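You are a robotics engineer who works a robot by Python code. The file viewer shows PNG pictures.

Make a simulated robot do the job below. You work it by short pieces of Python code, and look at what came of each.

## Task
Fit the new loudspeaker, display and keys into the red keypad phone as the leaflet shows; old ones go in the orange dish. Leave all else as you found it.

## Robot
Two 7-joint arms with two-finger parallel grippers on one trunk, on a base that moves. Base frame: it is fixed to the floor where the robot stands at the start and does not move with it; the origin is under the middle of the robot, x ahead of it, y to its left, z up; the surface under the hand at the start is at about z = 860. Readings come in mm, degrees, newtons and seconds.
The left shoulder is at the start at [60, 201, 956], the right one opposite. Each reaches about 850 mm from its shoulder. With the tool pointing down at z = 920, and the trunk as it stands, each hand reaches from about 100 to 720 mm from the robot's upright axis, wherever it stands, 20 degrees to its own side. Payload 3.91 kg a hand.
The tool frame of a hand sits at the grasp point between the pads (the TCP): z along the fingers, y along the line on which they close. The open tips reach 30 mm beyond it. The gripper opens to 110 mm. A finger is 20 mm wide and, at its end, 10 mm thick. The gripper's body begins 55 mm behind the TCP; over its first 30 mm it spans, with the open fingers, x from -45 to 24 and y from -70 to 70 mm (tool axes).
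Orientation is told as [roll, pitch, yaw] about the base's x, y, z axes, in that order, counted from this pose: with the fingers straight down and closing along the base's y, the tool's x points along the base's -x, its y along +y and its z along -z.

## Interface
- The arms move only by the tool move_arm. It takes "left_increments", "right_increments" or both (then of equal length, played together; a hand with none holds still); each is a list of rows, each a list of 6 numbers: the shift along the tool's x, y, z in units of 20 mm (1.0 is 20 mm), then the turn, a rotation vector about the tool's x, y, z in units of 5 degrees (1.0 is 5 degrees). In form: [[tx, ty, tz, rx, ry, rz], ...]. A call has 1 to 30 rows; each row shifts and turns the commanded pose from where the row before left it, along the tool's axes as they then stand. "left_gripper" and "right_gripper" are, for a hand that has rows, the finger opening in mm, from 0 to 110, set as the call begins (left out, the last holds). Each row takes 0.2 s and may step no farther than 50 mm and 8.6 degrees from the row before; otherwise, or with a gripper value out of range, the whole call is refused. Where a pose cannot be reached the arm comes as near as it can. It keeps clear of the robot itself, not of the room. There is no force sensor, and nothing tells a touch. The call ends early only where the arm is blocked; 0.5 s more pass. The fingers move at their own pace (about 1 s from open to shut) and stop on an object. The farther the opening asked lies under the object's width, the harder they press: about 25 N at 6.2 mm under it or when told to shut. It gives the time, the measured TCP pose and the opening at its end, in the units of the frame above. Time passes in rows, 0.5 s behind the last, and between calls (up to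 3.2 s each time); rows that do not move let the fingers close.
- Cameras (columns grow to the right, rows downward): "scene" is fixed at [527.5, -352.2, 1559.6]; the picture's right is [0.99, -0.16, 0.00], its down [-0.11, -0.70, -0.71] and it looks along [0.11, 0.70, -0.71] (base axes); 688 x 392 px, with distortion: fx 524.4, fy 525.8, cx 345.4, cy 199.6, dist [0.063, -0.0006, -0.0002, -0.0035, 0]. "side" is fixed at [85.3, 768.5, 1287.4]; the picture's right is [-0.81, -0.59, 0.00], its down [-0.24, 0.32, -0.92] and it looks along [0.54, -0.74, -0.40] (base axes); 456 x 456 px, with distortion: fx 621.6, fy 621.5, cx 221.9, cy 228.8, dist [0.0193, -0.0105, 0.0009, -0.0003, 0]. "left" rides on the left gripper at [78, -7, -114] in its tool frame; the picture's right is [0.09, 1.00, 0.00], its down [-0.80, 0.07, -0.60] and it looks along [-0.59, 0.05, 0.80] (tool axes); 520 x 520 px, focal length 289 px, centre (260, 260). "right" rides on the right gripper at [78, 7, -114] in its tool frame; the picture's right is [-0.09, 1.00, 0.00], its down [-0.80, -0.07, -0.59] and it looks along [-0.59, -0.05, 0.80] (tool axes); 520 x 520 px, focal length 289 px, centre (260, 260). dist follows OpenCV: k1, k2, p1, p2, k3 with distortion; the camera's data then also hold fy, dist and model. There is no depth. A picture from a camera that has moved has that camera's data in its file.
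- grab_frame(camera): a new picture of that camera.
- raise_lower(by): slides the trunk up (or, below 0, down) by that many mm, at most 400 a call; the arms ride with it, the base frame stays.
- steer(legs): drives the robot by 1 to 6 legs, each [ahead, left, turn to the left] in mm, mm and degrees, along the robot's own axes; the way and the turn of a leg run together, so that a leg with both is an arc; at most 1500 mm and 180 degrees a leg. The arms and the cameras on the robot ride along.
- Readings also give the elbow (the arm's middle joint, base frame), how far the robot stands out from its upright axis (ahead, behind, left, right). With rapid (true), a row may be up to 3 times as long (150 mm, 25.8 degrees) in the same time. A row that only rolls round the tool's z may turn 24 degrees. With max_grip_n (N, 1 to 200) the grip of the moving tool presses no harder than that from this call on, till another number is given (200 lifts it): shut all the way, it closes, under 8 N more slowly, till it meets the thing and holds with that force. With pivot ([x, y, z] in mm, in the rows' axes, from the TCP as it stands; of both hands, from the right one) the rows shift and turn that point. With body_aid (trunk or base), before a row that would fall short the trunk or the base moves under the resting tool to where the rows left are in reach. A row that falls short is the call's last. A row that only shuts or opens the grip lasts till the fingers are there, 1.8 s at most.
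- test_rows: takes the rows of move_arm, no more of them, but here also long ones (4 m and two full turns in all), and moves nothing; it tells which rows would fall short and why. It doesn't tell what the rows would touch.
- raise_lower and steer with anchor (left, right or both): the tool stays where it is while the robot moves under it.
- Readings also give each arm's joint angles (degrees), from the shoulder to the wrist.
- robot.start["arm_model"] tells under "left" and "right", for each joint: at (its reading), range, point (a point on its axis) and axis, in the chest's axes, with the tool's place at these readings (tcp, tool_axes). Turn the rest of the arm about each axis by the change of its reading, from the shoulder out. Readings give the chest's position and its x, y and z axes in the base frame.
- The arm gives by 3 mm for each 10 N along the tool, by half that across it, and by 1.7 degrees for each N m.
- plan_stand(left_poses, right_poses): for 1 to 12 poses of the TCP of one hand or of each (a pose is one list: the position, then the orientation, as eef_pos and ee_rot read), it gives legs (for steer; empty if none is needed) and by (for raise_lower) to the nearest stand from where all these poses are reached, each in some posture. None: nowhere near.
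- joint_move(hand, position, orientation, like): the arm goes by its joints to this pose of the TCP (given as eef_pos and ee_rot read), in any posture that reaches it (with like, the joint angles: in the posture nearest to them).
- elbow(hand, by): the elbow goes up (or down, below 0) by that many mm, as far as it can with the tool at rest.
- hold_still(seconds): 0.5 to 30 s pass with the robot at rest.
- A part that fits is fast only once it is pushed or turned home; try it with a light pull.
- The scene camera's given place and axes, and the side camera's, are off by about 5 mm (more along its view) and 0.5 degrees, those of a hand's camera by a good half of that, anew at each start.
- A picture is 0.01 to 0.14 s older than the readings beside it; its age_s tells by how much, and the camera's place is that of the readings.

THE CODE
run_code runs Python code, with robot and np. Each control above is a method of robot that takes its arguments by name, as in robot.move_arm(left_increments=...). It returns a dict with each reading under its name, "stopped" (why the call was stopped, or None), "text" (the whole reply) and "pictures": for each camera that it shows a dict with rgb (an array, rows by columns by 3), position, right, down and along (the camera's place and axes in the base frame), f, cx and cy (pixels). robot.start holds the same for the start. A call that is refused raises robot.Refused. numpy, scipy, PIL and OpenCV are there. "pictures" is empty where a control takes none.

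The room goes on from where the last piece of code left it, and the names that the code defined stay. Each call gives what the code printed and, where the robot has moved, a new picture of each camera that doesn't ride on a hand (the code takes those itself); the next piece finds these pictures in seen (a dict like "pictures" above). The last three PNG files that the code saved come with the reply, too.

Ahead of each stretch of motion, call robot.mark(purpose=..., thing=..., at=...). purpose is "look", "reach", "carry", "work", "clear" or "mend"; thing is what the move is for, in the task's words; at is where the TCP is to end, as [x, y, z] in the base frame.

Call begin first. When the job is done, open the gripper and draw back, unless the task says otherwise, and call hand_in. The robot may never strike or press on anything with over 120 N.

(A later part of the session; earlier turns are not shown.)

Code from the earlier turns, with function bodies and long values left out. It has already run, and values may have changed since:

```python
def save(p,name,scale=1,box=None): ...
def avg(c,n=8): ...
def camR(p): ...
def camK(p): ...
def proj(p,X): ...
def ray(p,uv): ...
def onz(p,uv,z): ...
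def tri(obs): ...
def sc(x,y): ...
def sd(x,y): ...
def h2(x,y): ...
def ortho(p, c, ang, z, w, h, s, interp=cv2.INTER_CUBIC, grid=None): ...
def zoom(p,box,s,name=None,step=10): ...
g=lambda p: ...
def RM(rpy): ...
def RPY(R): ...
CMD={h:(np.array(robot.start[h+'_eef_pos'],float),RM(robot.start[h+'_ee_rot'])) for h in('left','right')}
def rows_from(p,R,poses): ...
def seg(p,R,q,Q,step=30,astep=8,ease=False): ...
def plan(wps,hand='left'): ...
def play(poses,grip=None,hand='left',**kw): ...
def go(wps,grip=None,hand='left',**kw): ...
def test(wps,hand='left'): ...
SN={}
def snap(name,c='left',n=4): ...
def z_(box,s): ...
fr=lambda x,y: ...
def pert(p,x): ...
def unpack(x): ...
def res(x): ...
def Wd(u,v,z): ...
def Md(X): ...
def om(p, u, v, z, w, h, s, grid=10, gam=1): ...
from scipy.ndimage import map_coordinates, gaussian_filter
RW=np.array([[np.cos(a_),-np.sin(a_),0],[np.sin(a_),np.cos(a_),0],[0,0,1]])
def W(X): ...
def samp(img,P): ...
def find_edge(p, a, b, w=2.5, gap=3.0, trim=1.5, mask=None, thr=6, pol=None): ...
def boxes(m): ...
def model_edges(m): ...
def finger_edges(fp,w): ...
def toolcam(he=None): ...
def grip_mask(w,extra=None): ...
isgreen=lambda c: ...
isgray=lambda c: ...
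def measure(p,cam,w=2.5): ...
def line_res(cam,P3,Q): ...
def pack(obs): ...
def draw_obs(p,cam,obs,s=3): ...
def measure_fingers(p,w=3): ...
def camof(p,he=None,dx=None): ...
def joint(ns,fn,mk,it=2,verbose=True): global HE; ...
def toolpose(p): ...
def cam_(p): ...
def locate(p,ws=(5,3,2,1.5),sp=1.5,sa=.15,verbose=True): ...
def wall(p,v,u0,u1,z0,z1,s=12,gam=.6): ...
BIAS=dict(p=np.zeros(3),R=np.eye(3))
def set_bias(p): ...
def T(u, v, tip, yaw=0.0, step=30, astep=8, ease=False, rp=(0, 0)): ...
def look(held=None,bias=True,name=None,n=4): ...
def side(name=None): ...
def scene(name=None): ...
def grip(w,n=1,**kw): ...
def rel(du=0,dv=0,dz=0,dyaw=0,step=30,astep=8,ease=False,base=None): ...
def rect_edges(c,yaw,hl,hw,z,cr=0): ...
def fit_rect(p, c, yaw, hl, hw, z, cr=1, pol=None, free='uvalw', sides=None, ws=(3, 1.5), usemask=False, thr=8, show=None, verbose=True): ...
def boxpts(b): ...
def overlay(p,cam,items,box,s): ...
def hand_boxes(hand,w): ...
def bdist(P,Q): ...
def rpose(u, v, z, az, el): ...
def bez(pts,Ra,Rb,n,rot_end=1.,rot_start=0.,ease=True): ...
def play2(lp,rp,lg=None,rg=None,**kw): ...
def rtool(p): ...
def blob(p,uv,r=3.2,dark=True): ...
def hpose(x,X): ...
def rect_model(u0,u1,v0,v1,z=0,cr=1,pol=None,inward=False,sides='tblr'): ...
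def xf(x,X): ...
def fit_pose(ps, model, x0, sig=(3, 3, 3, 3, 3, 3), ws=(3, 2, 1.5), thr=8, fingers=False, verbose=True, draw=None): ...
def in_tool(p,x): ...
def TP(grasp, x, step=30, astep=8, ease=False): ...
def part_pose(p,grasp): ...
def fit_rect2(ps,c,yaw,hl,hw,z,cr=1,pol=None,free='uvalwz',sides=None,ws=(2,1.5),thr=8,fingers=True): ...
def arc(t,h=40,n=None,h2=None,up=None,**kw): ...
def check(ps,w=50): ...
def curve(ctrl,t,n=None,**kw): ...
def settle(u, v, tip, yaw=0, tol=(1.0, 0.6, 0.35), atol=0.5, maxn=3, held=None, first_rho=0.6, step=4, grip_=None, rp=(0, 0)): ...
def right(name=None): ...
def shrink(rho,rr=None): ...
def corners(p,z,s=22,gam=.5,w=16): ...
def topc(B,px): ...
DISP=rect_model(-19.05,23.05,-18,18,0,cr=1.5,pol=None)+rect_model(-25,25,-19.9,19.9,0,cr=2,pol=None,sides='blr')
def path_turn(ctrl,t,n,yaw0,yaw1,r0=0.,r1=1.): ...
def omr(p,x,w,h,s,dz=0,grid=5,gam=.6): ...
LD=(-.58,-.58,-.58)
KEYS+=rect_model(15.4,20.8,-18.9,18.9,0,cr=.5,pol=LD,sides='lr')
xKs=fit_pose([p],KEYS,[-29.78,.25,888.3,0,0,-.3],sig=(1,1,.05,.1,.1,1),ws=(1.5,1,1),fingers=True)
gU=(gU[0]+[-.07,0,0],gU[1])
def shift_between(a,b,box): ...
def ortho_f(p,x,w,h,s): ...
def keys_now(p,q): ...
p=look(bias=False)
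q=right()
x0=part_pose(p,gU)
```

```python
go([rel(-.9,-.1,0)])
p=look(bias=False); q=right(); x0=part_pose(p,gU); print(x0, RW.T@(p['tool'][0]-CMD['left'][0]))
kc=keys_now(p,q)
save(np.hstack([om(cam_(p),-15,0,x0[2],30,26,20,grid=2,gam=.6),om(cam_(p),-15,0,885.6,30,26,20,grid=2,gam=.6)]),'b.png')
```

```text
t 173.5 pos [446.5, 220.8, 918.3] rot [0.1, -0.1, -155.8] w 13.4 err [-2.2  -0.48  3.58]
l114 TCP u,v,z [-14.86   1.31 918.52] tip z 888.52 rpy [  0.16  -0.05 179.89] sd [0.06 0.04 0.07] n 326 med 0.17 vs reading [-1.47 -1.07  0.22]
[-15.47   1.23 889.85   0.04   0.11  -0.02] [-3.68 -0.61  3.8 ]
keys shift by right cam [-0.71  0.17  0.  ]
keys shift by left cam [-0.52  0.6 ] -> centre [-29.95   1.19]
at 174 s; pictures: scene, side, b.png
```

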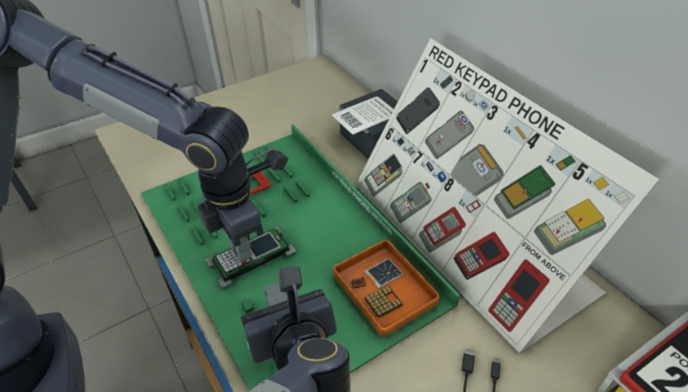

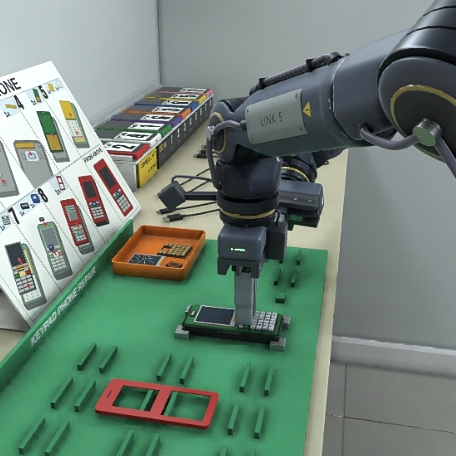

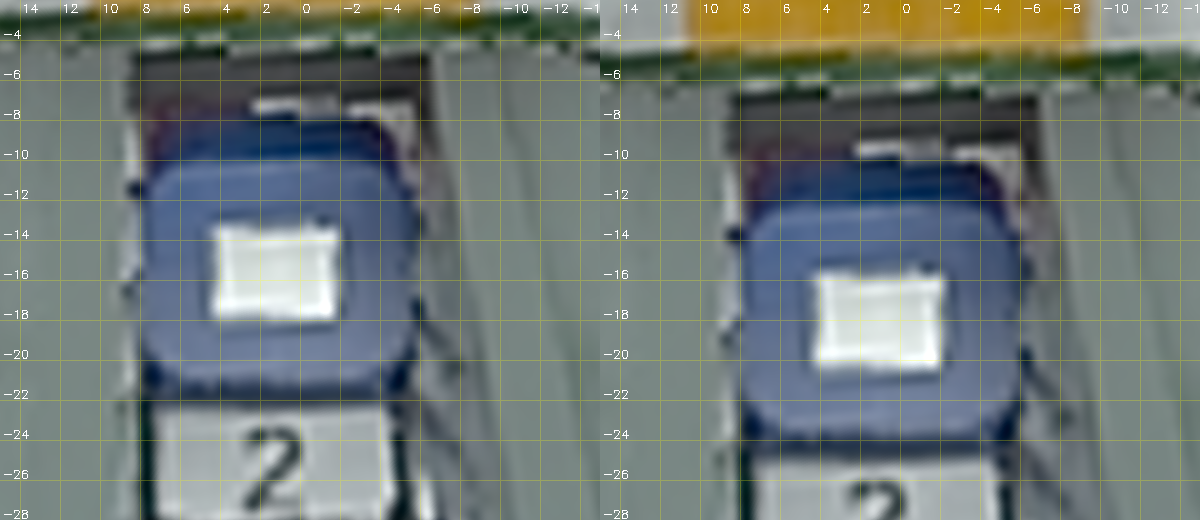

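```python
robot.mark(purpose='work',thing='new keys',at=W([-14.7,.5,918.5]).tolist())
go([rel(.2,-.8,0)])
p=look(bias=False); q=right(); x0=part_pose(p,gU); print(x0, RW.T@(p['tool'][0]-CMD['left'][0]))
kc=keys_now(p,q)
fit_pose([q],KEYS[5:20],xKs,sig=(1,1,.02,.1,.1,1),ws=(1,1))
save(np.hstack([om(cam_(SN[k]),-28,0,888.3,24,50,16,grid=2,gam=.6) for k in['l101','l114','l115']]),'b.png')
```

```text
t 174.1 pos [447.2, 219.8, 917.0] rot [0.2, -0.1, -155.8] w 13.4 err [-2.01 -0.83  2.28]
l115 TCP u,v,z [-14.34   0.23 919.06] tip z 889.06 rpy [  0.18  -0.04 179.91] sd [0.06 0.04 0.07] n 323 med 0.17 vs reading [-1.19 -0.95  2.06]
[-14.95   0.13 890.39   0.01   0.11  -0.  ] [-3.36 -0.89  4.34]
keys shift by right cam [-0.77  0.23  0.  ]
keys shift by left cam [-0.62  0.62] -> centre [-30.05   1.21]
pose [-30.16   0.82 888.29   0.04  -0.04   0.01] sd [0.07 0.21 0.02 0.1  0.1  0.35] [(42, 0.17)]
at 174 s; pictures: scene, side, b.png
```

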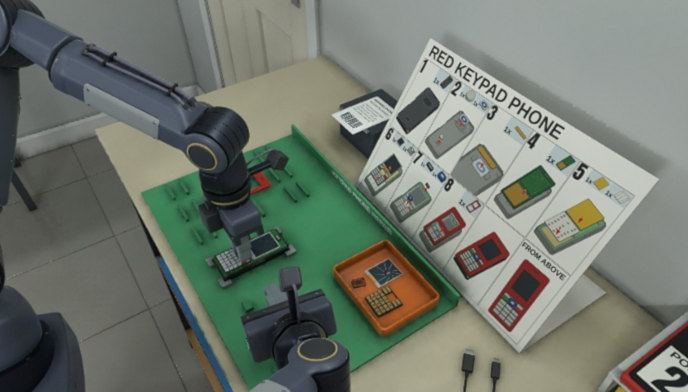

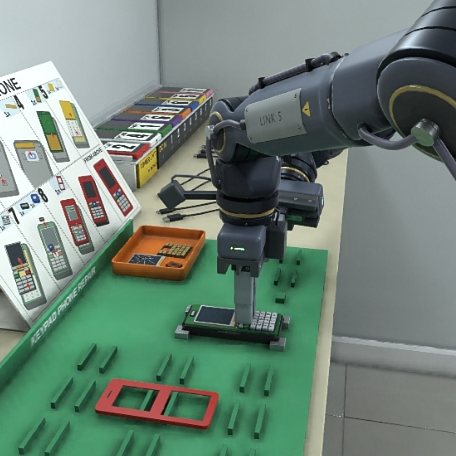

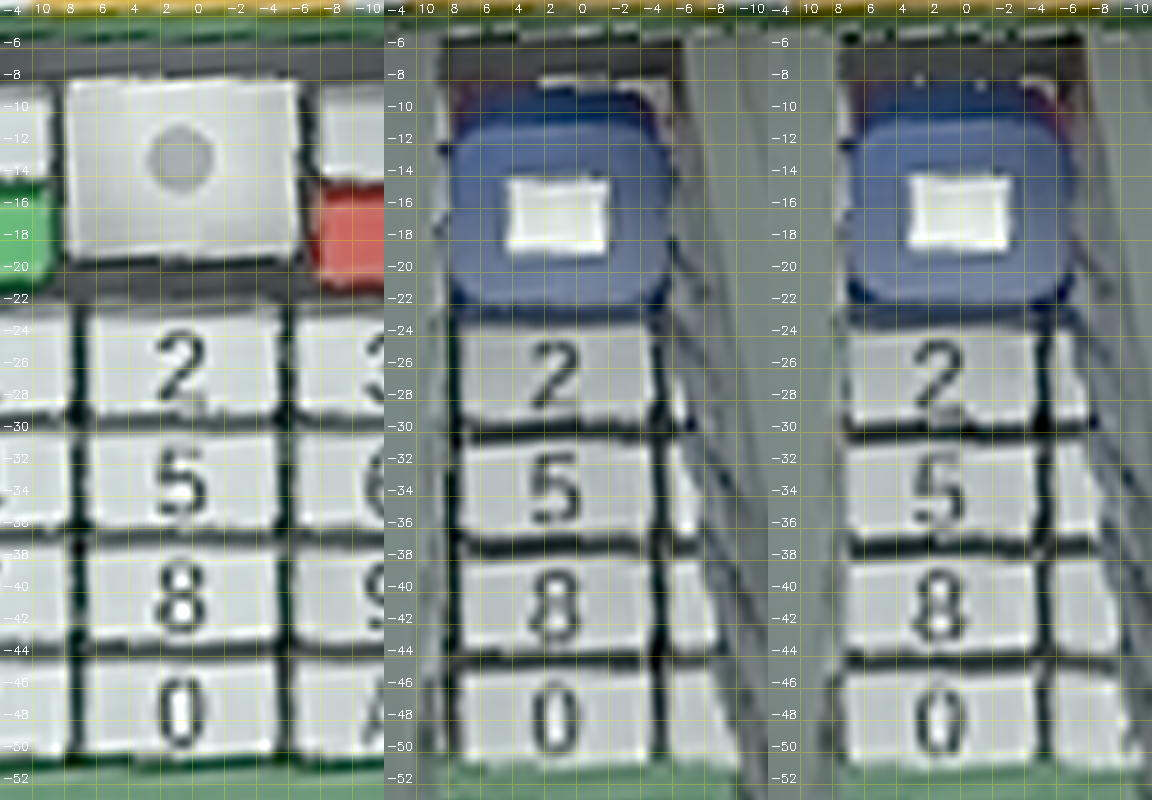

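```python
ims=[zoom(g(SN[k]),(178,108,258,166),8.5) for k in ['r_106','r_112','r_114','r_115']]
save(np.vstack([np.hstack(ims[:2]),np.hstack(ims[2:])]),'a.png')
save(np.hstack([om(cam_(SN[k]),-12,0,885.75,22,16,30,grid=2,gam=.5) for k in['l114','l115']]),'b.png')
for k in['r_107','r_112','r_113','r_114','r_115']:
    print(k,[shift_between(SN['r_106'],SN[k],b) for b in[(188,120,212,130),(194,143,214,153),(229,142,246,147),(255,112,290,130),(305,104,320,120)]])
```

```text
r_107 [array([-0.03,  0.14]), array([-0.02,  0.09]), array([-0.04,  0.14]), array([-0.05,  0.01]), array([-0.02,  0.1 ])]
r_112 [array([-0.21, -0.22]), array([-0.2 , -0.14]), array([-0.41, -0.12]), array([ 0.05, -0.07]), array([ 0.05, -0.06])]
r_113 [array([-0.26, -0.27]), array([-0.26, -0.21]), array([-0.48, -0.22]), array([-0.04,  0.02]), array([-0.08, -0.06])]
r_114 [array([-0.94,  0.03]), array([-0.83,  0.03]), array([-0.89,  0.42]), array([-0.02,  0.05]), array([-0.14, -0.16])]
r_115 [array([-1.02, -0.03]), array([-0.91, -0.01]), array([-1.06,  0.31]), array([-0.07,  0.07]), array([-0.18, -0.26])]
at 174 s; pictures: a.png, b.png
```

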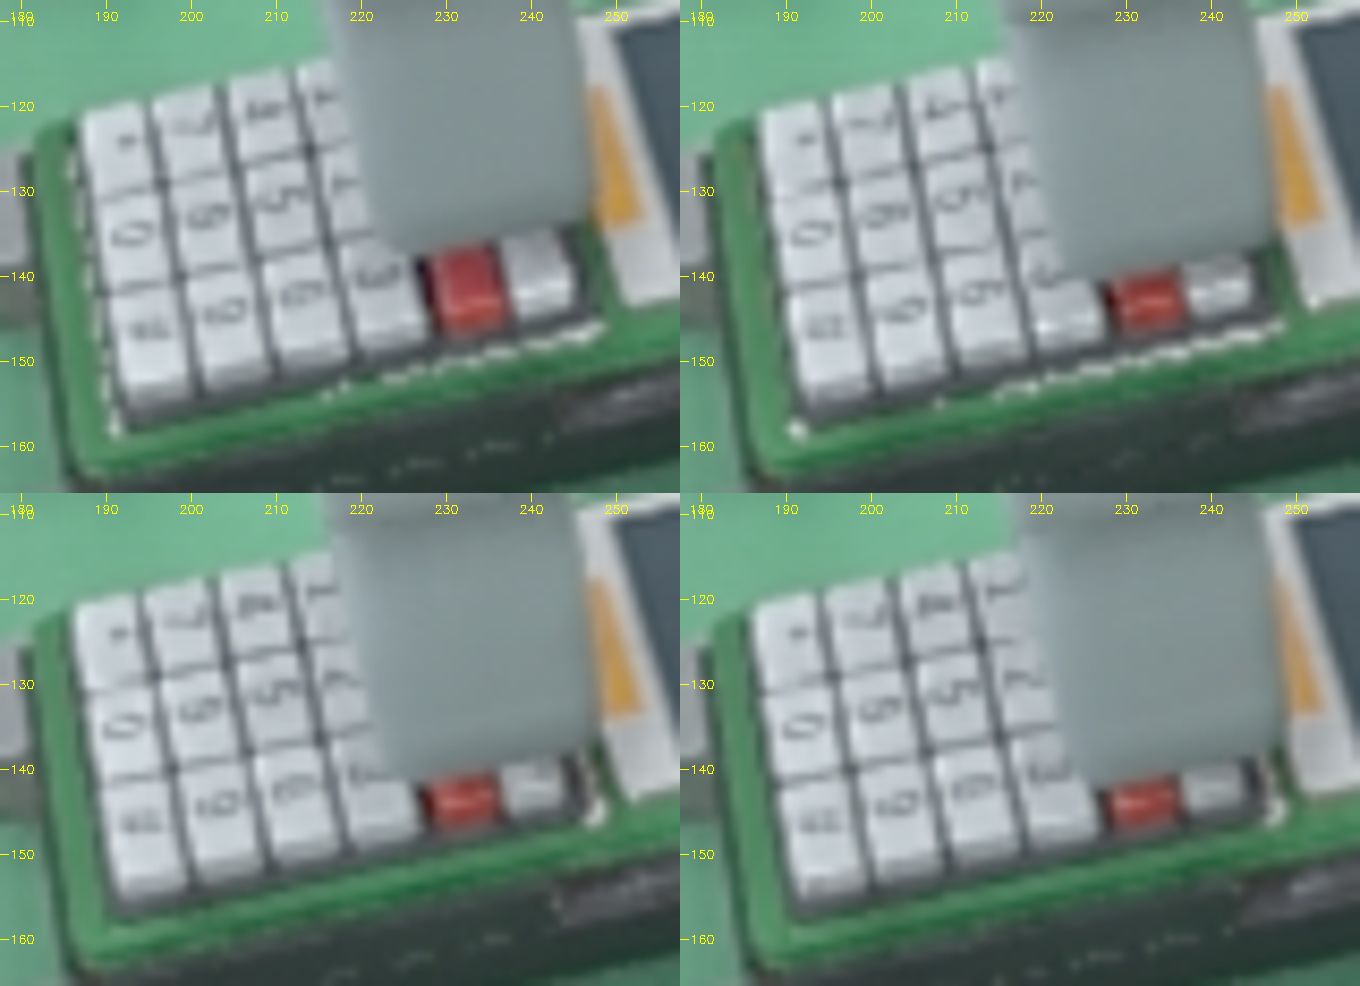

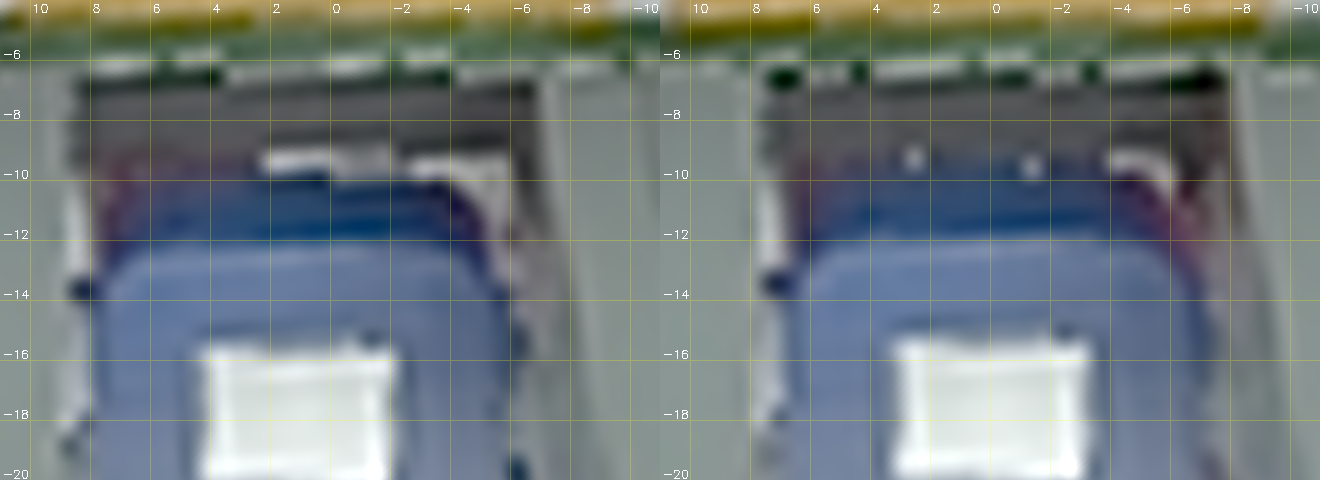

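```python
for k in ['r7','r8','r9','r_115']: print(k,SN[k]['eef_pos'],SN[k]['ee_rot'],'dx' in SN[k])
ims=[zoom(g(SN[k]),(178,104,262,166),8) for k in ['r8','r9','r_115','r_86']]
save(np.vstack([np.hstack(ims[:2]),np.hstack(ims[2:])]),'a.png')
for k in ['l25','l26','l27','l28','l29','l30']: print(k,SN[k]['m'],SN[k]['gripper_width'])
save(np.hstack([om(cam_(SN[k]),-28,0,888.2,58,66,10,grid=5,gam=.6) for k in['l26','l101']]),'b.png')
save(np.hstack([om(cam_(SN[k]),-4,0,884.3,58,24,20,grid=2,gam=.6) for k in['l86']]),'c.png')
```

```text
r7 [496.8  92.3 927.9] [ -0.2  62.9 -76.4] True
r8 [496.9  92.  927.9] [ -0.3  62.9 -76.4] True
r9 [496.9  92.  927.9] [ -0.3  62.9 -76.4] True
r_115 [497.8  91.5 928.3] [ -0.2  62.9 -76.3] True
l25 (array([-68.15,   0.79, 910.18]), array([0.12, 0.04, 0.05])) 7.8
l26 (array([-19.16,   0.54, 934.49]), array([-0.02, -0.16,  0.09])) 52.0
l27 (array([-31.04,   0.54, 919.  ]), array([-0.  , -0.07,  0.11])) 47.5
l28 (array([-30.64,  -0.31, 917.18]), array([ 0.01, -0.04,  0.1 ])) 47.5
l29 (array([-30.86,   0.2 , 916.94]), array([ 0.02,  0.17, -0.35])) 37.3
l30 (array([-30.77,  -0.24, 922.58]), array([ 0.03,  0.19, -0.38])) 37.3
at 174 s; pictures: a.png, b.png, c.png
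```

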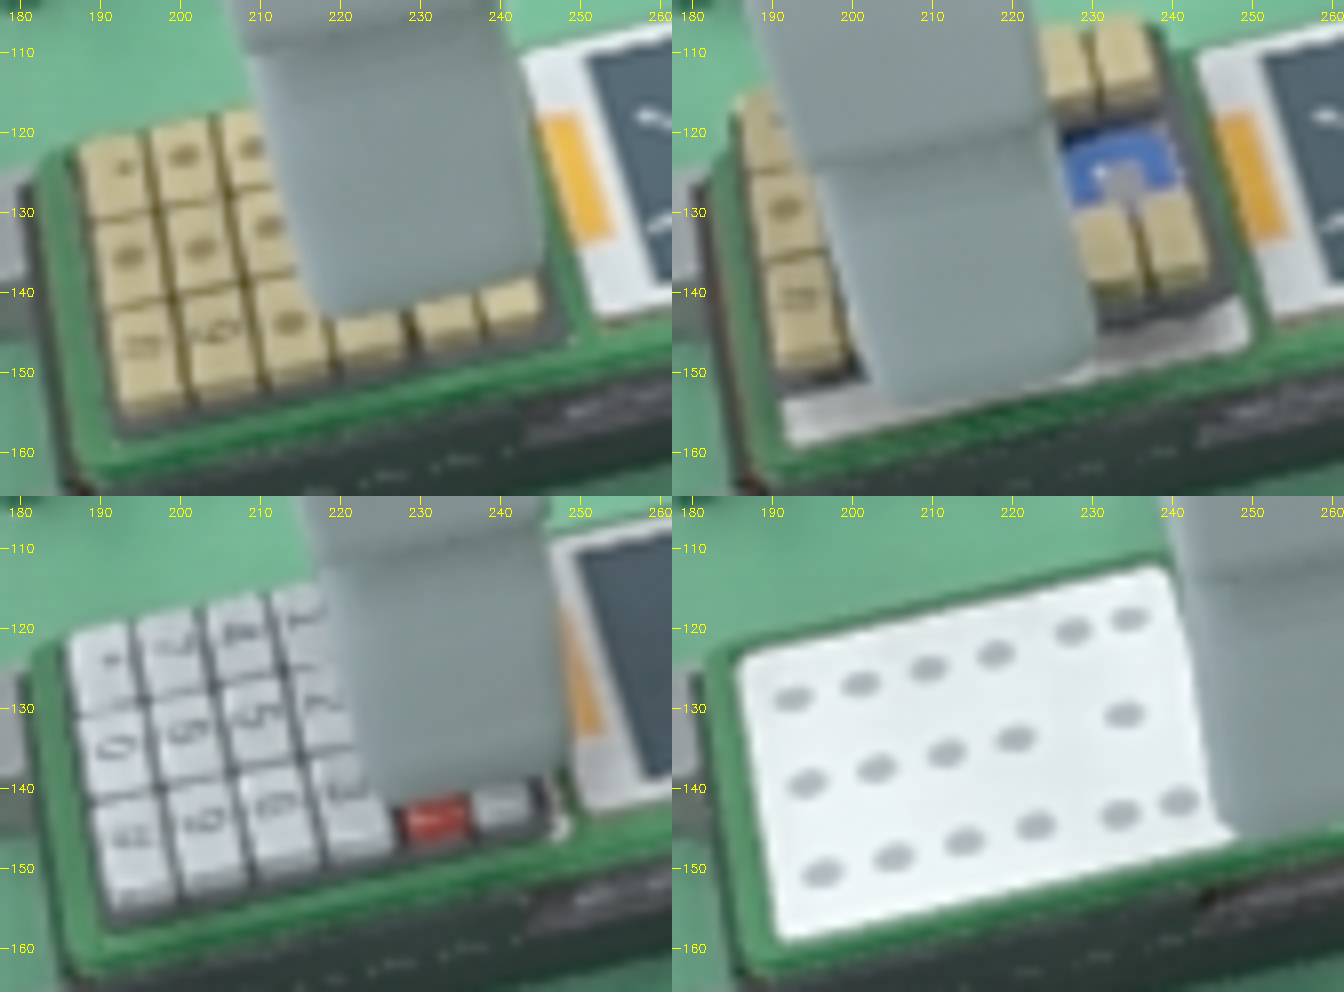

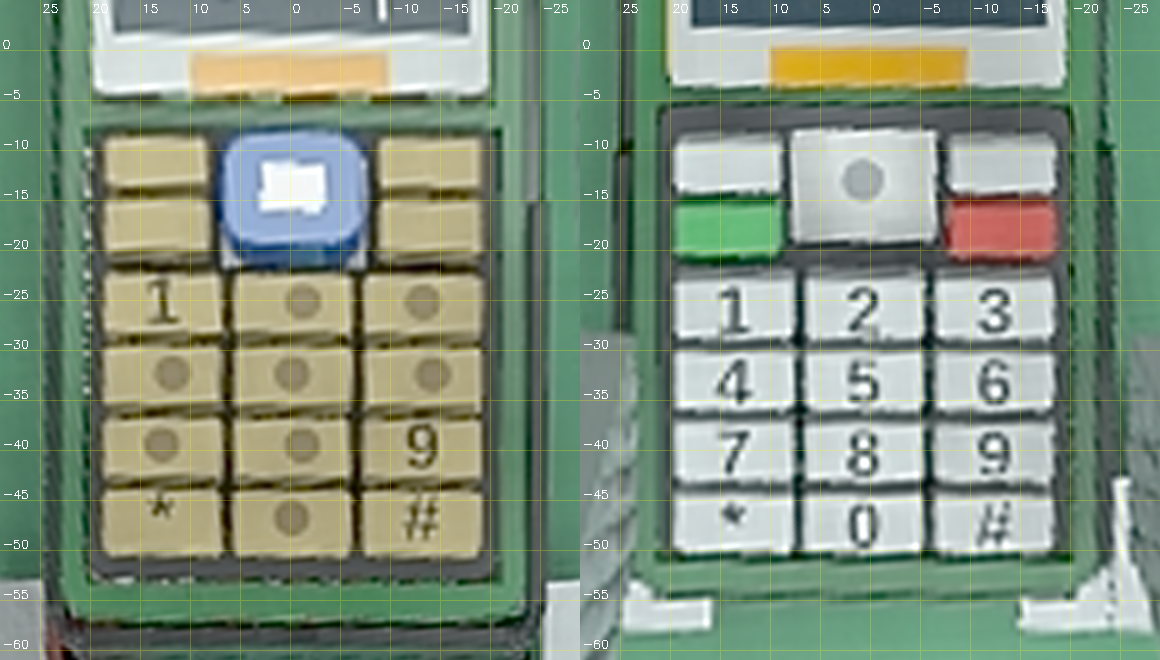

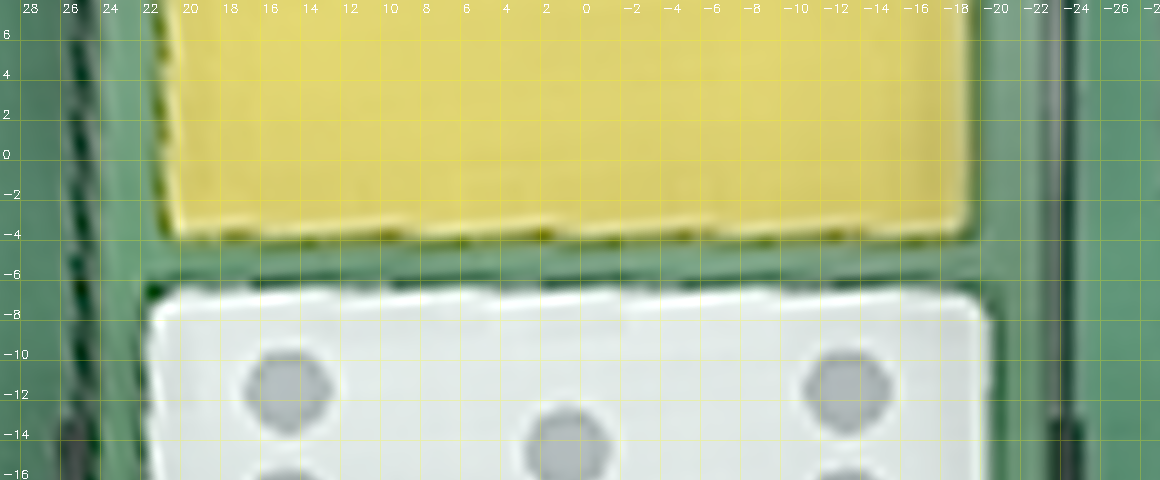

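```python
robot.mark(purpose='carry',thing='blue centre key',at=W([-14.8,1.1,918.2]).tolist())
set_bias(p); shrink(.85)
go([TP(gU,[-15.35,1.05,890.4,0,0,-.1],step=2),TP(gU,[-15.35,1.05,889.3,0,0,-.1],step=2)])
p=look(bias=False); q=right(); x0=part_pose(p,gU); print(x0, RW.T@(p['tool'][0]-CMD['left'][0]))
kc=keys_now(p,q)
save(np.hstack([om(cam_(p),-12,0,885.45,22,16,30,grid=2,gam=.5)]),'b.png')
```

```text
bias [-3.36 -0.89  4.34] [ 0.1   0.13 -0.11]
t 174.9 pos [445.2, 219.6, 917.3] rot [0.1, -0.1, -155.9] w 13.4 err [-3.26 -1.69  3.56]
l116 TCP u,v,z [-15.63   1.5  918.49] tip z 888.49 rpy [  0.13   0.06 179.85] sd [0.06 0.04 0.07] n 328 med 0.17 vs reading [-0.57 -0.31  1.19]
[-16.19   1.43 889.82   0.06   0.01  -0.06] [-4.23 -0.53  4.75]
keys shift by right cam [-0.95  0.18  0.  ]
keys shift by left cam [-0.69  0.75] -> centre [-30.12   1.34]
at 175 s; pictures: scene, side, b.png
```

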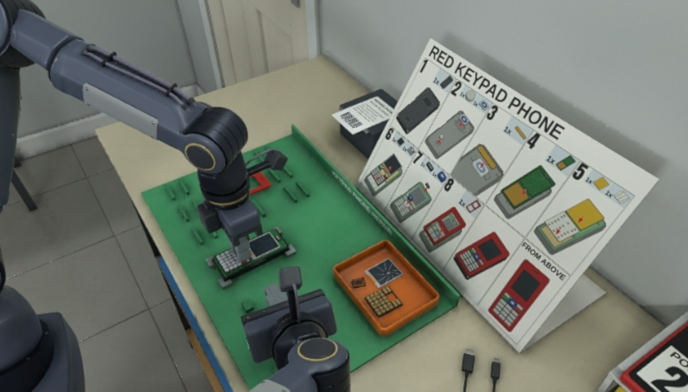

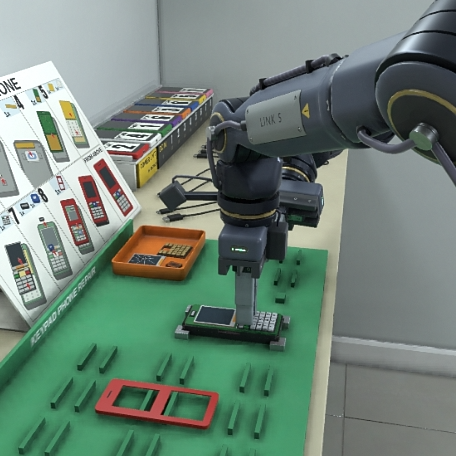

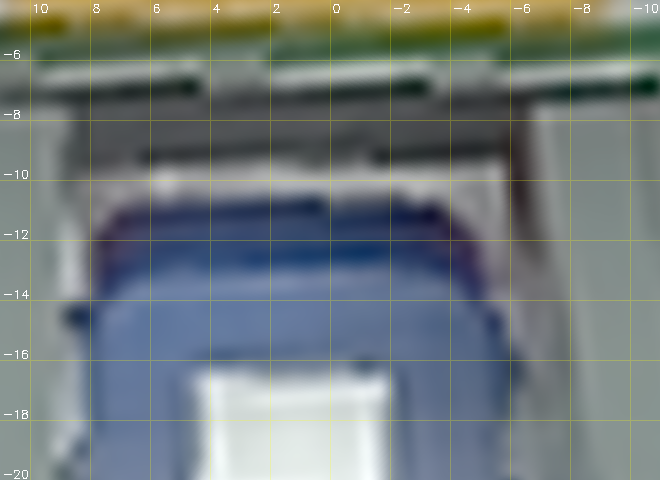

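```python
go([rel(1.2,-.75,-.1)])
p=look(bias=False); q=right(); x0=part_pose(p,gU); print(x0, RW.T@(p['tool'][0]-CMD['left'][0]))
kc=keys_now(p,q)
print([shift_between(SN['r_106'],q,b) for b in[(188,120,212,130),(194,143,214,153),(229,142,246,147),(255,112,290,130),(305,104,320,120)]])
save(np.hstack([om(cam_(p),-12,0,885.45,22,16,30,grid=2,gam=.5)]),'b.png')
save(zoom(g(q),(178,104,262,166),9),'a.png')
```

```text
t 175.3 pos [445.1, 219.5, 916.9] rot [0.1, -0.2, -155.9] w 13.4 err [-4.76 -1.59  3.26]
l117 TCP u,v,z [-14.94   1.35 918.46] tip z 888.46 rpy [  0.12  -0.07 179.88] sd [0.06 0.04 0.07] n 326 med 0.17 vs reading [ 0.26 -0.41  1.56]
[-15.56   1.29 889.79   0.08   0.13  -0.03] [-4.74  0.07  4.82]
keys shift by right cam [-0.13 -0.02  0.  ]
keys shift by left cam [-0.08  0.6 ] -> centre [-29.51   1.19]
[array([-0.17,  0.05]), array([-0.15,  0.07]), array([-0.04,  0.39]), array([ 0.08, -0.07]), array([-0.02, -0.29])]
at 175 s; pictures: scene, side, b.png, a.png
```

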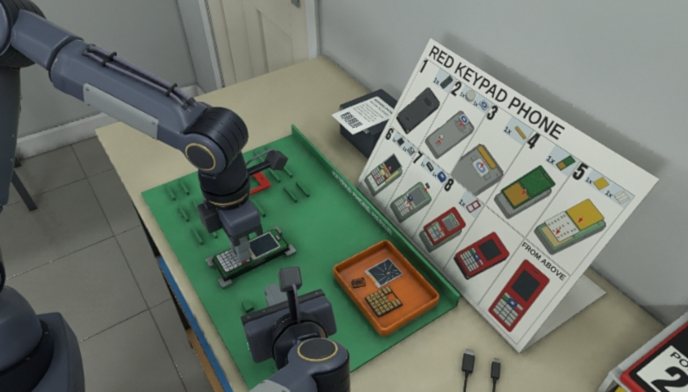

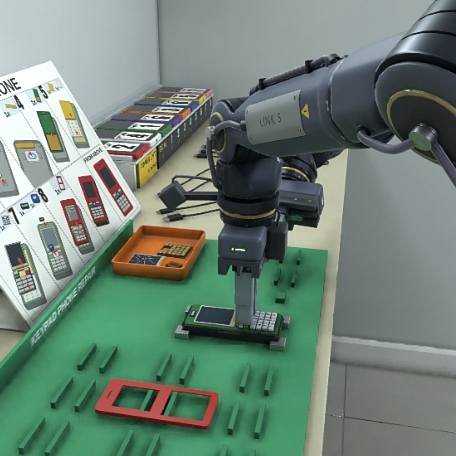

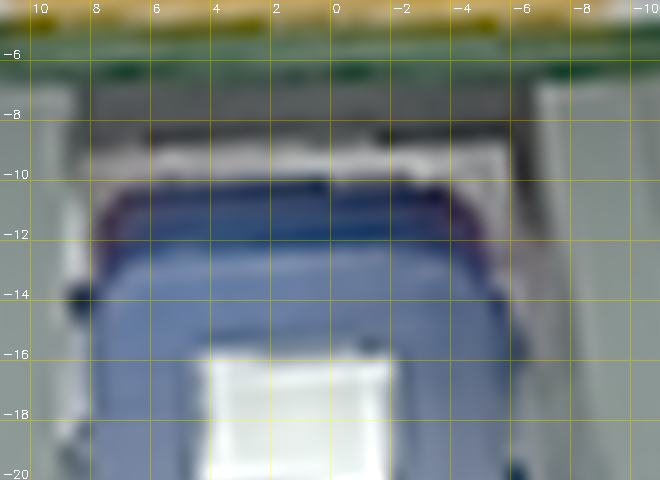

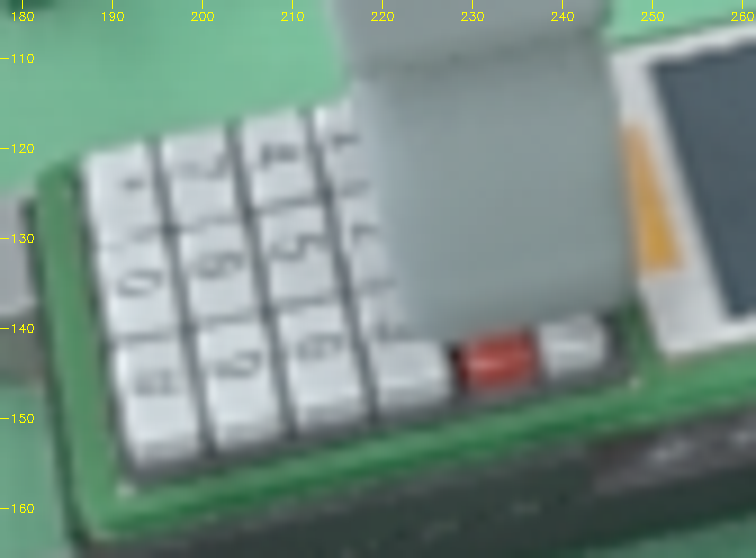

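```python
def oshift(pa,pb,u,v,z,w,h,s=8):
    A_=ortho_f(pa,[u,v,z,0,0,0],w+4,h+4,s); B_=ortho_f(pb,[u,v,z,0,0,0],w+4,h+4,s)
    d=shift_between({'f32':gaussian_filter(A_,(2,2,0))},{'f32':gaussian_filter(B_,(2,2,0))},(2*s,2*s,int((w+2)*s),int((h+2)*s))); return -d[::-1]/s
for k in ['l106','l112','l114','l117']:
    print(k,'ear',oshift(SN['l101'],SN[k],51.3,.7,885.6,16,8),'disp',oshift(SN['l101'],SN[k],30,.3,886.5,37,30),'corner L',oshift(SN['l101'],SN[k],54,23,883.5,7,10),'corner R',oshift(SN['l101'],SN[k],54,-22,883.5,7,10),'notchL',oshift(SN['l101'],SN[k],13,25,883,5,8),'notchR',oshift(SN['l101'],SN[k],13,-24,883,5,8))
save(np.hstack([om(cam_(SN[k]),28,0,884.,62,70,10,grid=5,gam=.6) for k in['l101','l117']]),'b.png')
```

```text
l106 ear [-0.13  0.01] disp [-0.06  0.03] corner L [-0.01  0.1 ] corner R [-0.14  0.1 ] notchL [0.52 0.06] notchR [0.02 0.09]
l112 ear [-0.03  0.06] disp [0.02 0.12] corner L [0.05 0.07] corner R [-0.11  0.08] notchL [0.26 0.01] notchR [0.04 0.1 ]
l114 ear [-0.13  0.39] disp [-0.05  0.41] corner L [0.   0.13] corner R [-0.12  0.19] notchL [1.9  0.22] notchR [-0.24  0.24]
l117 ear [-0.13  0.49] disp [-0.04  0.51] corner L [0.01 0.18] corner R [-0.14  0.24] notchL [1.91 0.26] notchR [0.14 0.27]
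at 175 s; pictures: b.png
```

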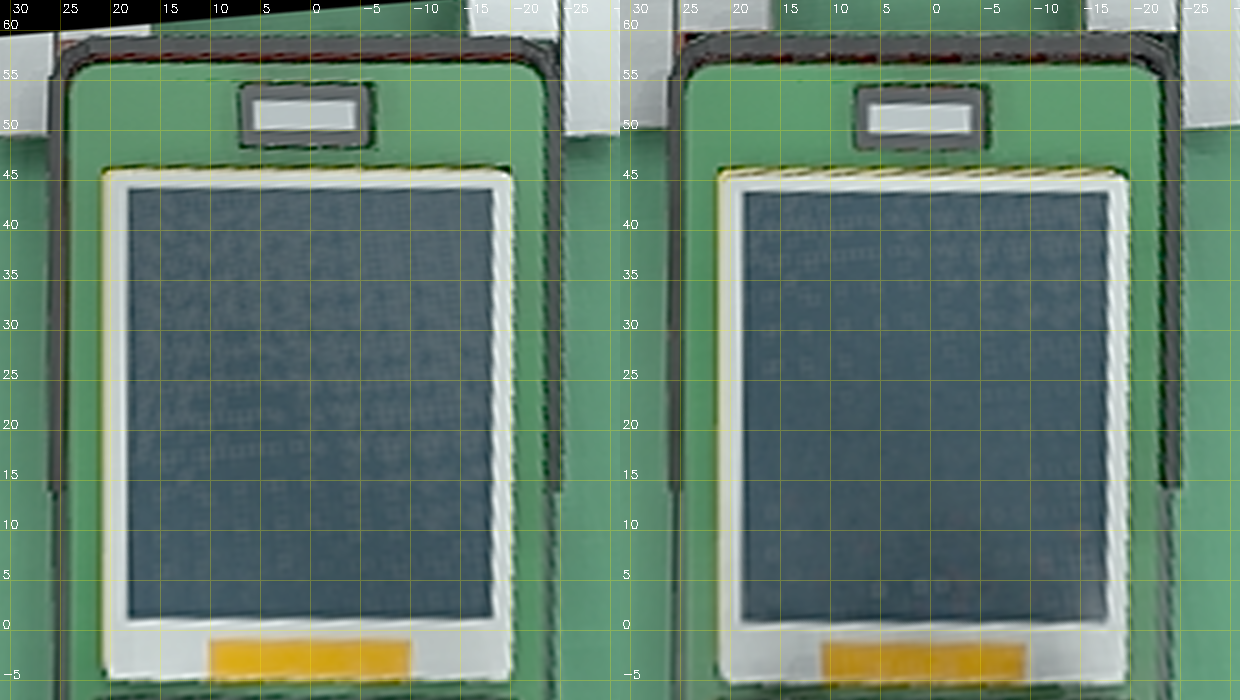

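```python
for a,b,x0 in[('l31','r10',[22,.1]),('l26','r8',[22,.1]),('l101','r_101',[21,.3]),('l112','r_112',[21,.3]),('l114','r_114',[21,.7]),('l117','r_117',[21,.7])]:
    print(a,end=' '); fit_pose([SN[a],SN[b]],DISP[:4],[*x0,886.5,0,0,0],sig=(1,1,1,1,1,1),ws=(1.5,1.2),fingers=True)
EAR=rect_model(-1.45,1.45,-5,5,0,cr=.2,pol=LD)
for a,b,x0 in[('l26','r8',[52,.1]),('l86','r_86',[51.3,.7]),('l101','r_101',[51.3,.7]),('l112','r_112',[51.3,.7]),('l114','r_114',[51.3,1.1]),('l117','r_117',[51.3,1.1])]:
    print(a,end=' '); fit_pose([SN[a],SN[b]],EAR,[*x0,886.3,0,0,0],sig=(1,1,1,.1,.1,.3),ws=(1.5,1.2,1),fingers=True)
ims=[zoom(g(SN[k]),(240,90,340,162),6.5) for k in ['r8','r_101','r_113','r_117']]
save(np.vstack([np.hstack(ims[:2]),np.hstack(ims[2:])]),'a.png')
```

```text
l31 pose [ 22.03   0.05 886.68  -0.89  -0.52  -0.37] sd [0.05 0.04 0.07 0.19 0.19 0.15] [(113, 0.14), (72, 0.11)]
l26 pose [ 21.84   0.07 886.64  -0.88  -0.33  -0.33] sd [0.07 0.06 0.08 0.19 0.2  0.2 ] [(88, 0.18), (72, 0.07)]
l101 pose [ 21.14   0.18 886.65  -1.04   0.54   0.  ] sd [0.03 0.03 0.06 0.2  0.3  0.11] [(159, 0.18), (72, 0.18)]
l112 pose [ 21.17   0.31 886.63  -0.88   0.75  -0.18] sd [0.03 0.03 0.06 0.21 0.25 0.1 ] [(148, 0.15), (72, 0.22)]
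l114 pose [ 21.08   0.61 886.55  -0.95   0.65   0.02] sd [0.03 0.03 0.06 0.2  0.23 0.11] [(148, 0.15), (72, 0.2)]
l117 pose [ 21.08   0.7  886.5   -0.89   0.69   0.  ] sd [0.03 0.03 0.06 0.21 0.24 0.11] [(148, 0.15), (72, 0.19)]
l26 pose [ 51.93   0.2  886.5    0.    -0.     0.01] sd [0.31 0.62 0.45 0.1  0.1  0.3 ] [(5, 0.18), (8, 0.15)]
l86 pose [ 51.17   0.67 886.67   0.    -0.    -0.  ] sd [0.22 0.22 0.29 0.1  0.1  0.3 ] [(14, 0.22), (8, 0.12)]
l101 pose [ 51.43   0.68 886.17   0.    -0.    -0.  ] sd [0.04 0.08 0.29 0.1  0.1  0.28] [(26, 0.15), (8, 0.23)]
l112 pose [ 51.45   0.71 886.27   0.    -0.     0.01] sd [0.04 0.11 0.25 0.1  0.1  0.29] [(24, 0.17), (8, 0.2)]
l114 pose [ 51.35   1.11 886.27  -0.    -0.    -0.02] sd [0.04 0.1  0.23 0.1  0.1  0.28] [(24, 0.1), (8, 0.18)]
l117 pose [ 51.35   1.2  886.23   0.    -0.     0.02] sd [0.04 0.1  0.23 0.1  0.1  0.29] [(24, 0.15), (8, 0.19)]
at 175 s; pictures: a.png
```

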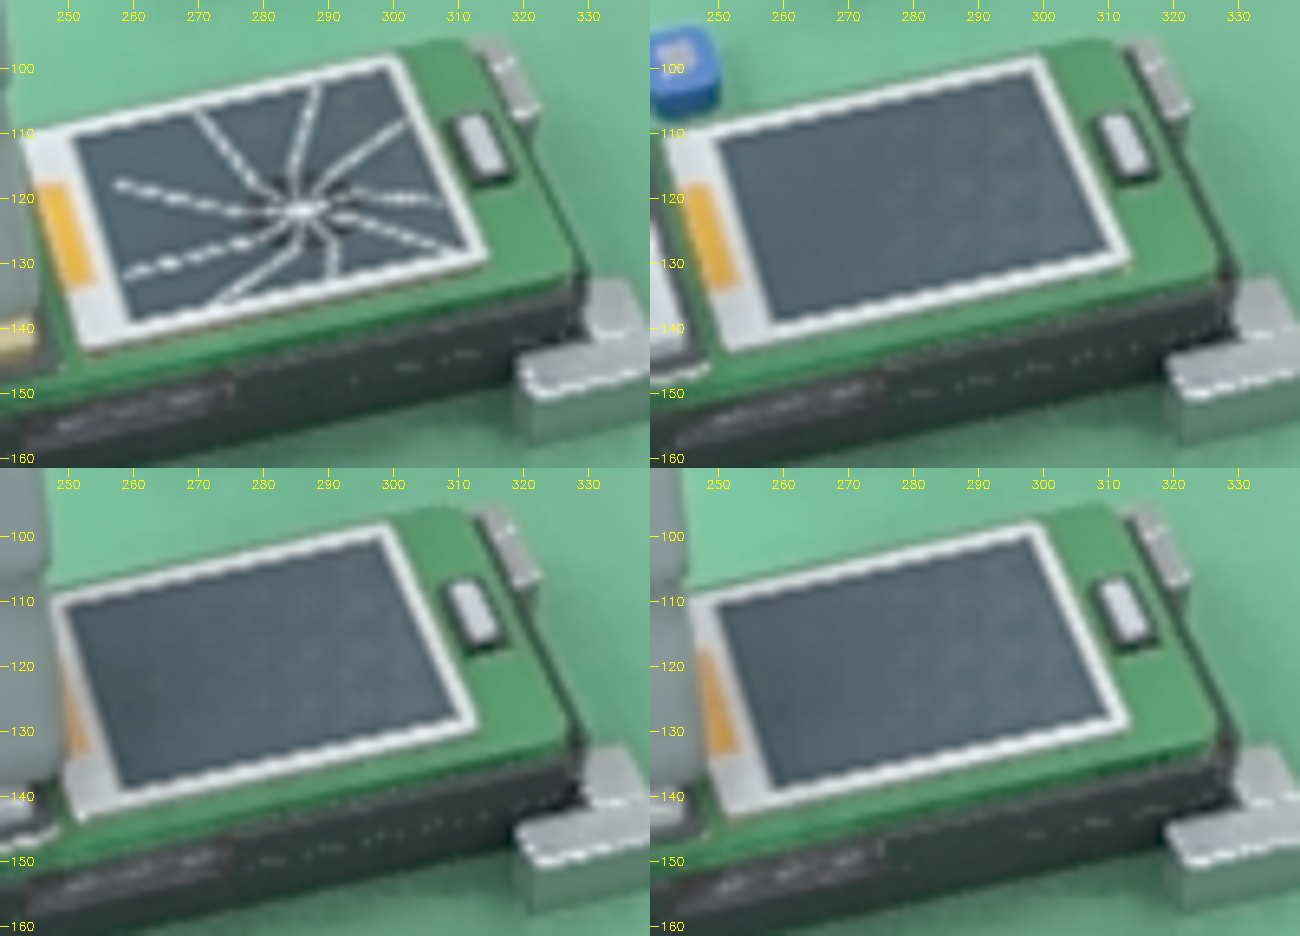

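```python
robot.mark(purpose='work',thing='new keys',at=W([-15,.8,918.5]).tolist())
go([rel(-.45,-.55,.1)])
p=look(bias=False); q=right(); x0=part_pose(p,gU); print(x0, RW.T@(p['tool'][0]-CMD['left'][0]))
kc=keys_now(p,q)
def stack(p):
    print('ear',oshift(SN['l101'],p,51.3,.7,885.6,16,8),'disp',oshift(SN['l101'],p,30,.3,886.5,37,30),'corner L',oshift(SN['l101'],p,54,23,883.5,7,10),'corner R',oshift(SN['l101'],p,54,-22,883.5,7,10))
stack(p)
save(np.hstack([om(cam_(p),-12,0,885.45,22,16,30,grid=2,gam=.5)]),'b.png')
```

```text
t 175.9 pos [446.4, 219.1, 915.9] rot [0.2, 0.1, -156.3] w 13.4 err [-3.27 -1.3   2.16]
l118 TCP u,v,z [-14.6    0.41 918.5 ] tip z 888.50 rpy [  0.23   0.22 179.5 ] sd [0.06 0.04 0.07] n 325 med 0.17 vs reading [-0.43 -0.46  2.6 ]
[-15.08   0.29 889.83  -0.03  -0.15  -0.41] [-3.95 -0.32  4.76]
keys shift by right cam [ 0.13 -0.45  0.  ]
keys shift by left cam [ 0.39 -0.06] -> centre [-29.04   0.53]
ear [ 0.24 -0.12] disp [ 0.29 -0.06] corner L [ 0.23 -0.03] corner R [0.13 0.04]
at 176 s; pictures: scene, side, b.png
```

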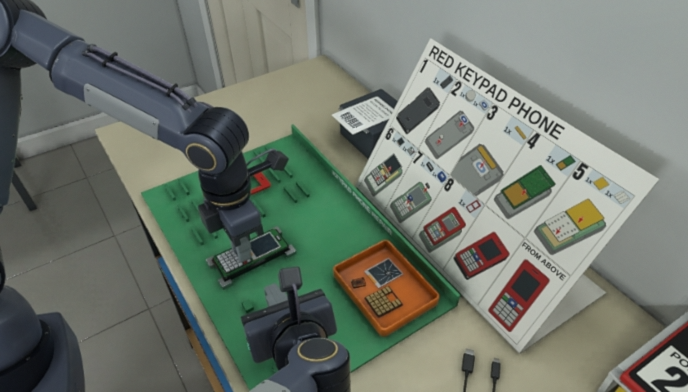

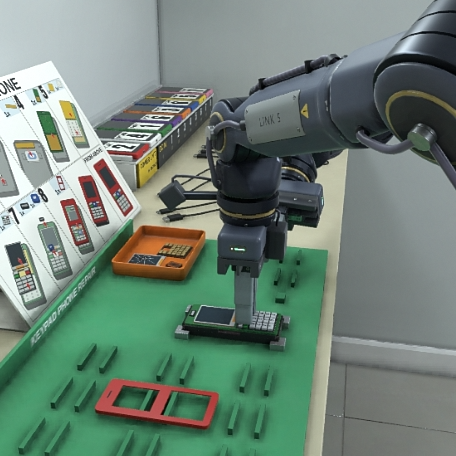

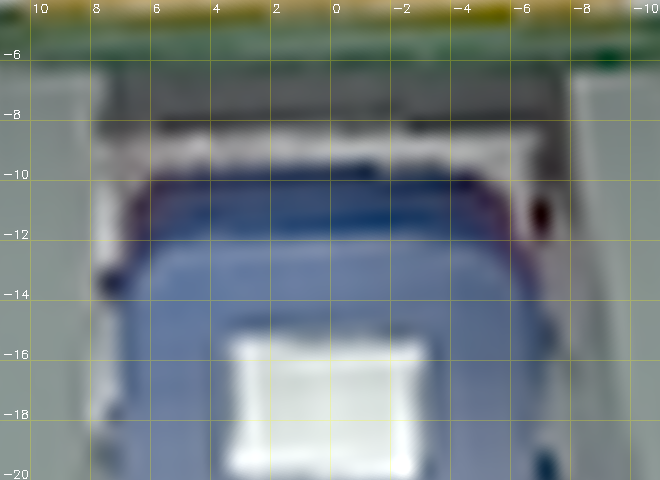

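```python
robot.mark(purpose='carry',thing='blue centre key',at=W([-13.8,.5,918.7]).tolist())
set_bias(p); BIAS['p']=RW@np.array([-3.9,-.45,4.2])
go([TP(gU,[-15.08,.3,890.6,0,0,-.4],step=2),TP(gU,[-14.35,.42,890.3,0,0,-.4],step=2)])
p=look(); q=right(); x0=part_pose(p,gU); print(x0)
kc=keys_now(p,q); stack(p)
save(np.hstack([om(cam_(p),-12,0,885.45,22,16,30,grid=2,gam=.5)]),'b.png')
```

```text
bias [-3.95 -0.32  4.76] [ 0.04 -0.1  -0.47]
t 176.5 pos [446.7, 218.6, 918.2] rot [0.4, 0.2, -156.3] w 13.4 err [-3.56 -2.33  3.43]
l119 TCP u,v,z [-13.86  -0.21 918.54] tip z 888.54 rpy [  0.38   0.24 179.4 ] sd [0.06 0.04 0.07] n 322 med 0.17 vs reading [ 0.23 -0.5   0.34]
  bias [-3.97 -1.18  3.77] [-0.14 -0.27 -0.58]
[-14.33  -0.4  889.87  -0.19  -0.17  -0.51]
keys shift by right cam [ 0.77 -0.93  0.  ]
keys shift by left cam [ 0.92 -0.37] -> centre [-28.51   0.22]
ear [ 0.77 -0.03] disp [0.85 0.02] corner L [ 0.78 -0.05] corner R [0.75 0.07]
at 177 s; pictures: scene, side, b.png
```

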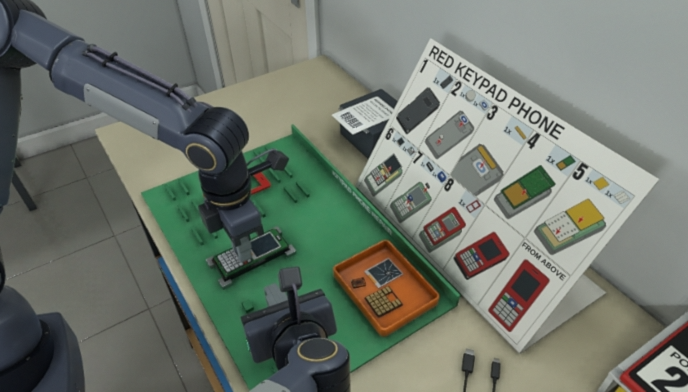

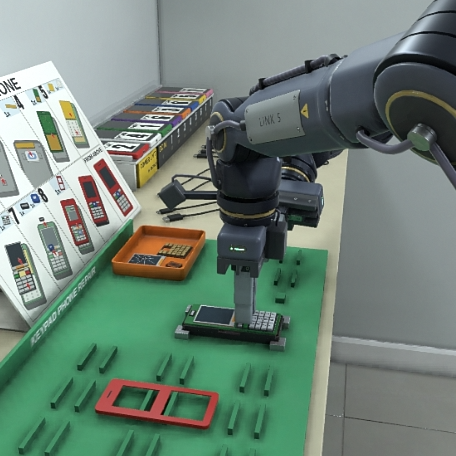

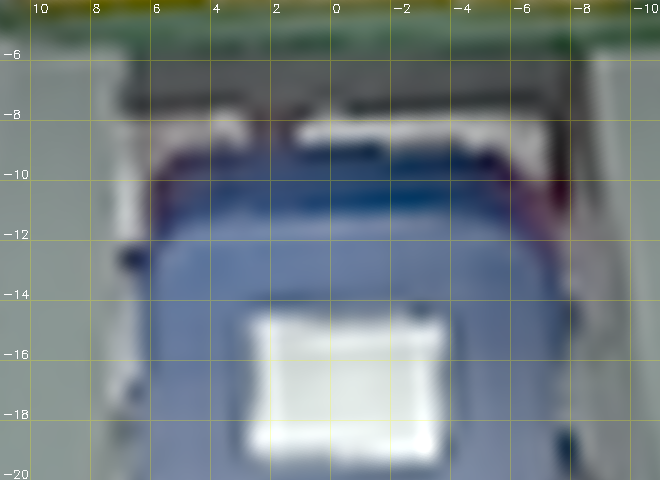

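```python
def zscan(pl,pr,u,v,w,h,zs):
    out=[]
    for z in zs:
        A_=gaussian_filter(ortho_f(pl,[u,v,z,0,0,0],w+4,h+4,8),(4,6,0)); B_=gaussian_filter(ortho_f(pr,[u,v,z,0,0,0],w+4,h+4,8),(2,2,0))
        d=shift_between({'f32':A_},{'f32':B_},(16,16,int((w+2)*8),int((h+2)*8))); out.append((z,np.round(-d[::-1]/8,2)))
    return out
print(zscan(SN['l101'],SN['r_106'],-41,.7,10,18,[888.2,888.6,889.0]))
print(zscan(SN['l119'],SN['r_119'],-40.5,.3,10,18,[887.8,888.2,888.6,889.0]))
print(zscan(SN['l86'],SN['r_86'],-36,.7,34,26,[884.0,884.4,884.8]))
save(np.hstack([om(cam_(SN[k]),52,0,883,62,22,11,grid=2,gam=.5) for k in['l101','l119']]),'b.png')
for k in['r_106','r_117','r_118','r_119']: print(k,[shift_between(SN['r_106'],SN[k],b) for b in[(238,146,280,162),(318,122,334,146),(180,140,196,172)]])
```

```text
[(888.2, array([0.  , 0.76])), (888.6, array([-0.22,  0.24])), (889.0, array([-0.43, -0.29]))]
[(887.8, array([0.04, 0.77])), (888.2, array([-0.23,  0.25])), (888.6, array([-0.48, -0.25])), (889.0, array([-0.72, -0.76]))]
[(884.0, array([-0.01,  0.53])), (884.4, array([0.12, 0.05])), (884.8, array([ 0.25, -0.42]))]
r_106 [array([0., 0.]), array([0., 0.]), array([0., 0.])]
r_117 [array([0.43, 0.07]), array([ 0.17, -0.14]), array([-0.02, -0.07])]
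r_118 [array([-0.01,  0.3 ]), array([ 0.02, -0.08]), array([0.14, 0.24])]
r_119 [array([0.06, 0.26]), array([ 0.14, -0.02]), array([0.98, 0.41])]
at 177 s; pictures: b.png
```

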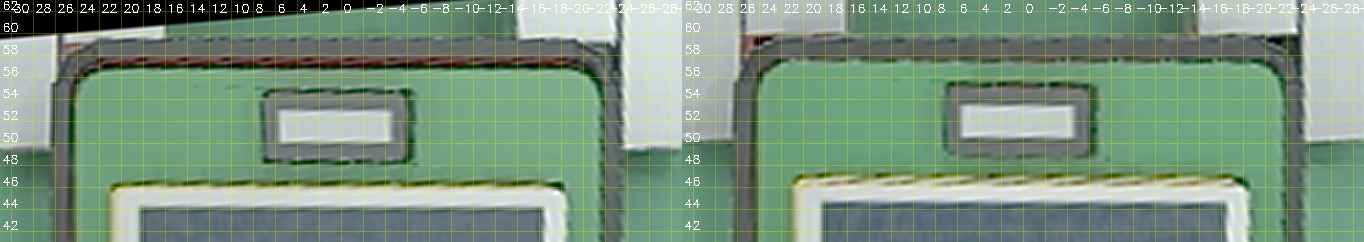

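```python
robot.mark(purpose='work',thing='new keys',at=W([-15,.3,918.5]).tolist())
go([rel(-1.2,.5,-.25,.35)])
p=look(bias=False); q=right(); x0=part_pose(p,gU); print(x0, RW.T@(p['tool'][0]-CMD['left'][0]))
kc=keys_now(p,q); stack(p)
fit_pose([q],KEYS[5:20],[*kc,888.4,0,0,0],sig=(1,1,.02,.1,.1,1),ws=(1,1))
save(np.hstack([om(cam_(p),-12,0,885.45,22,16,30,grid=2,gam=.5)]),'b.png')
```

```text
t 176.9 pos [446.6, 219.7, 917.6] rot [0.3, 0.1, -155.9] w 13.4 err [-2.36 -1.2   3.08]
l120 TCP u,v,z [-14.14   0.46 918.55] tip z 888.55 rpy [  0.33   0.2  179.86] sd [0.06 0.04 0.07] n 333 med 0.17 vs reading [-0.4  -0.87  0.95]
[-14.63   0.29 889.88  -0.14  -0.14  -0.05] [-3.05 -1.    4.03]
keys shift by right cam [ 0.35 -0.25  0.  ]
keys shift by left cam [0.6  0.16] -> centre [-28.83   0.75]
ear [0.82 0.03] disp [0.88 0.08] corner L [ 0.82 -0.01] corner R [0.76 0.1 ]
pose [-29.06   0.1  888.4    0.02   0.     0.26] sd [0.07 0.2  0.02 0.1  0.1  0.35] [(42, 0.16)]
at 177 s; pictures: scene, side, b.png
```

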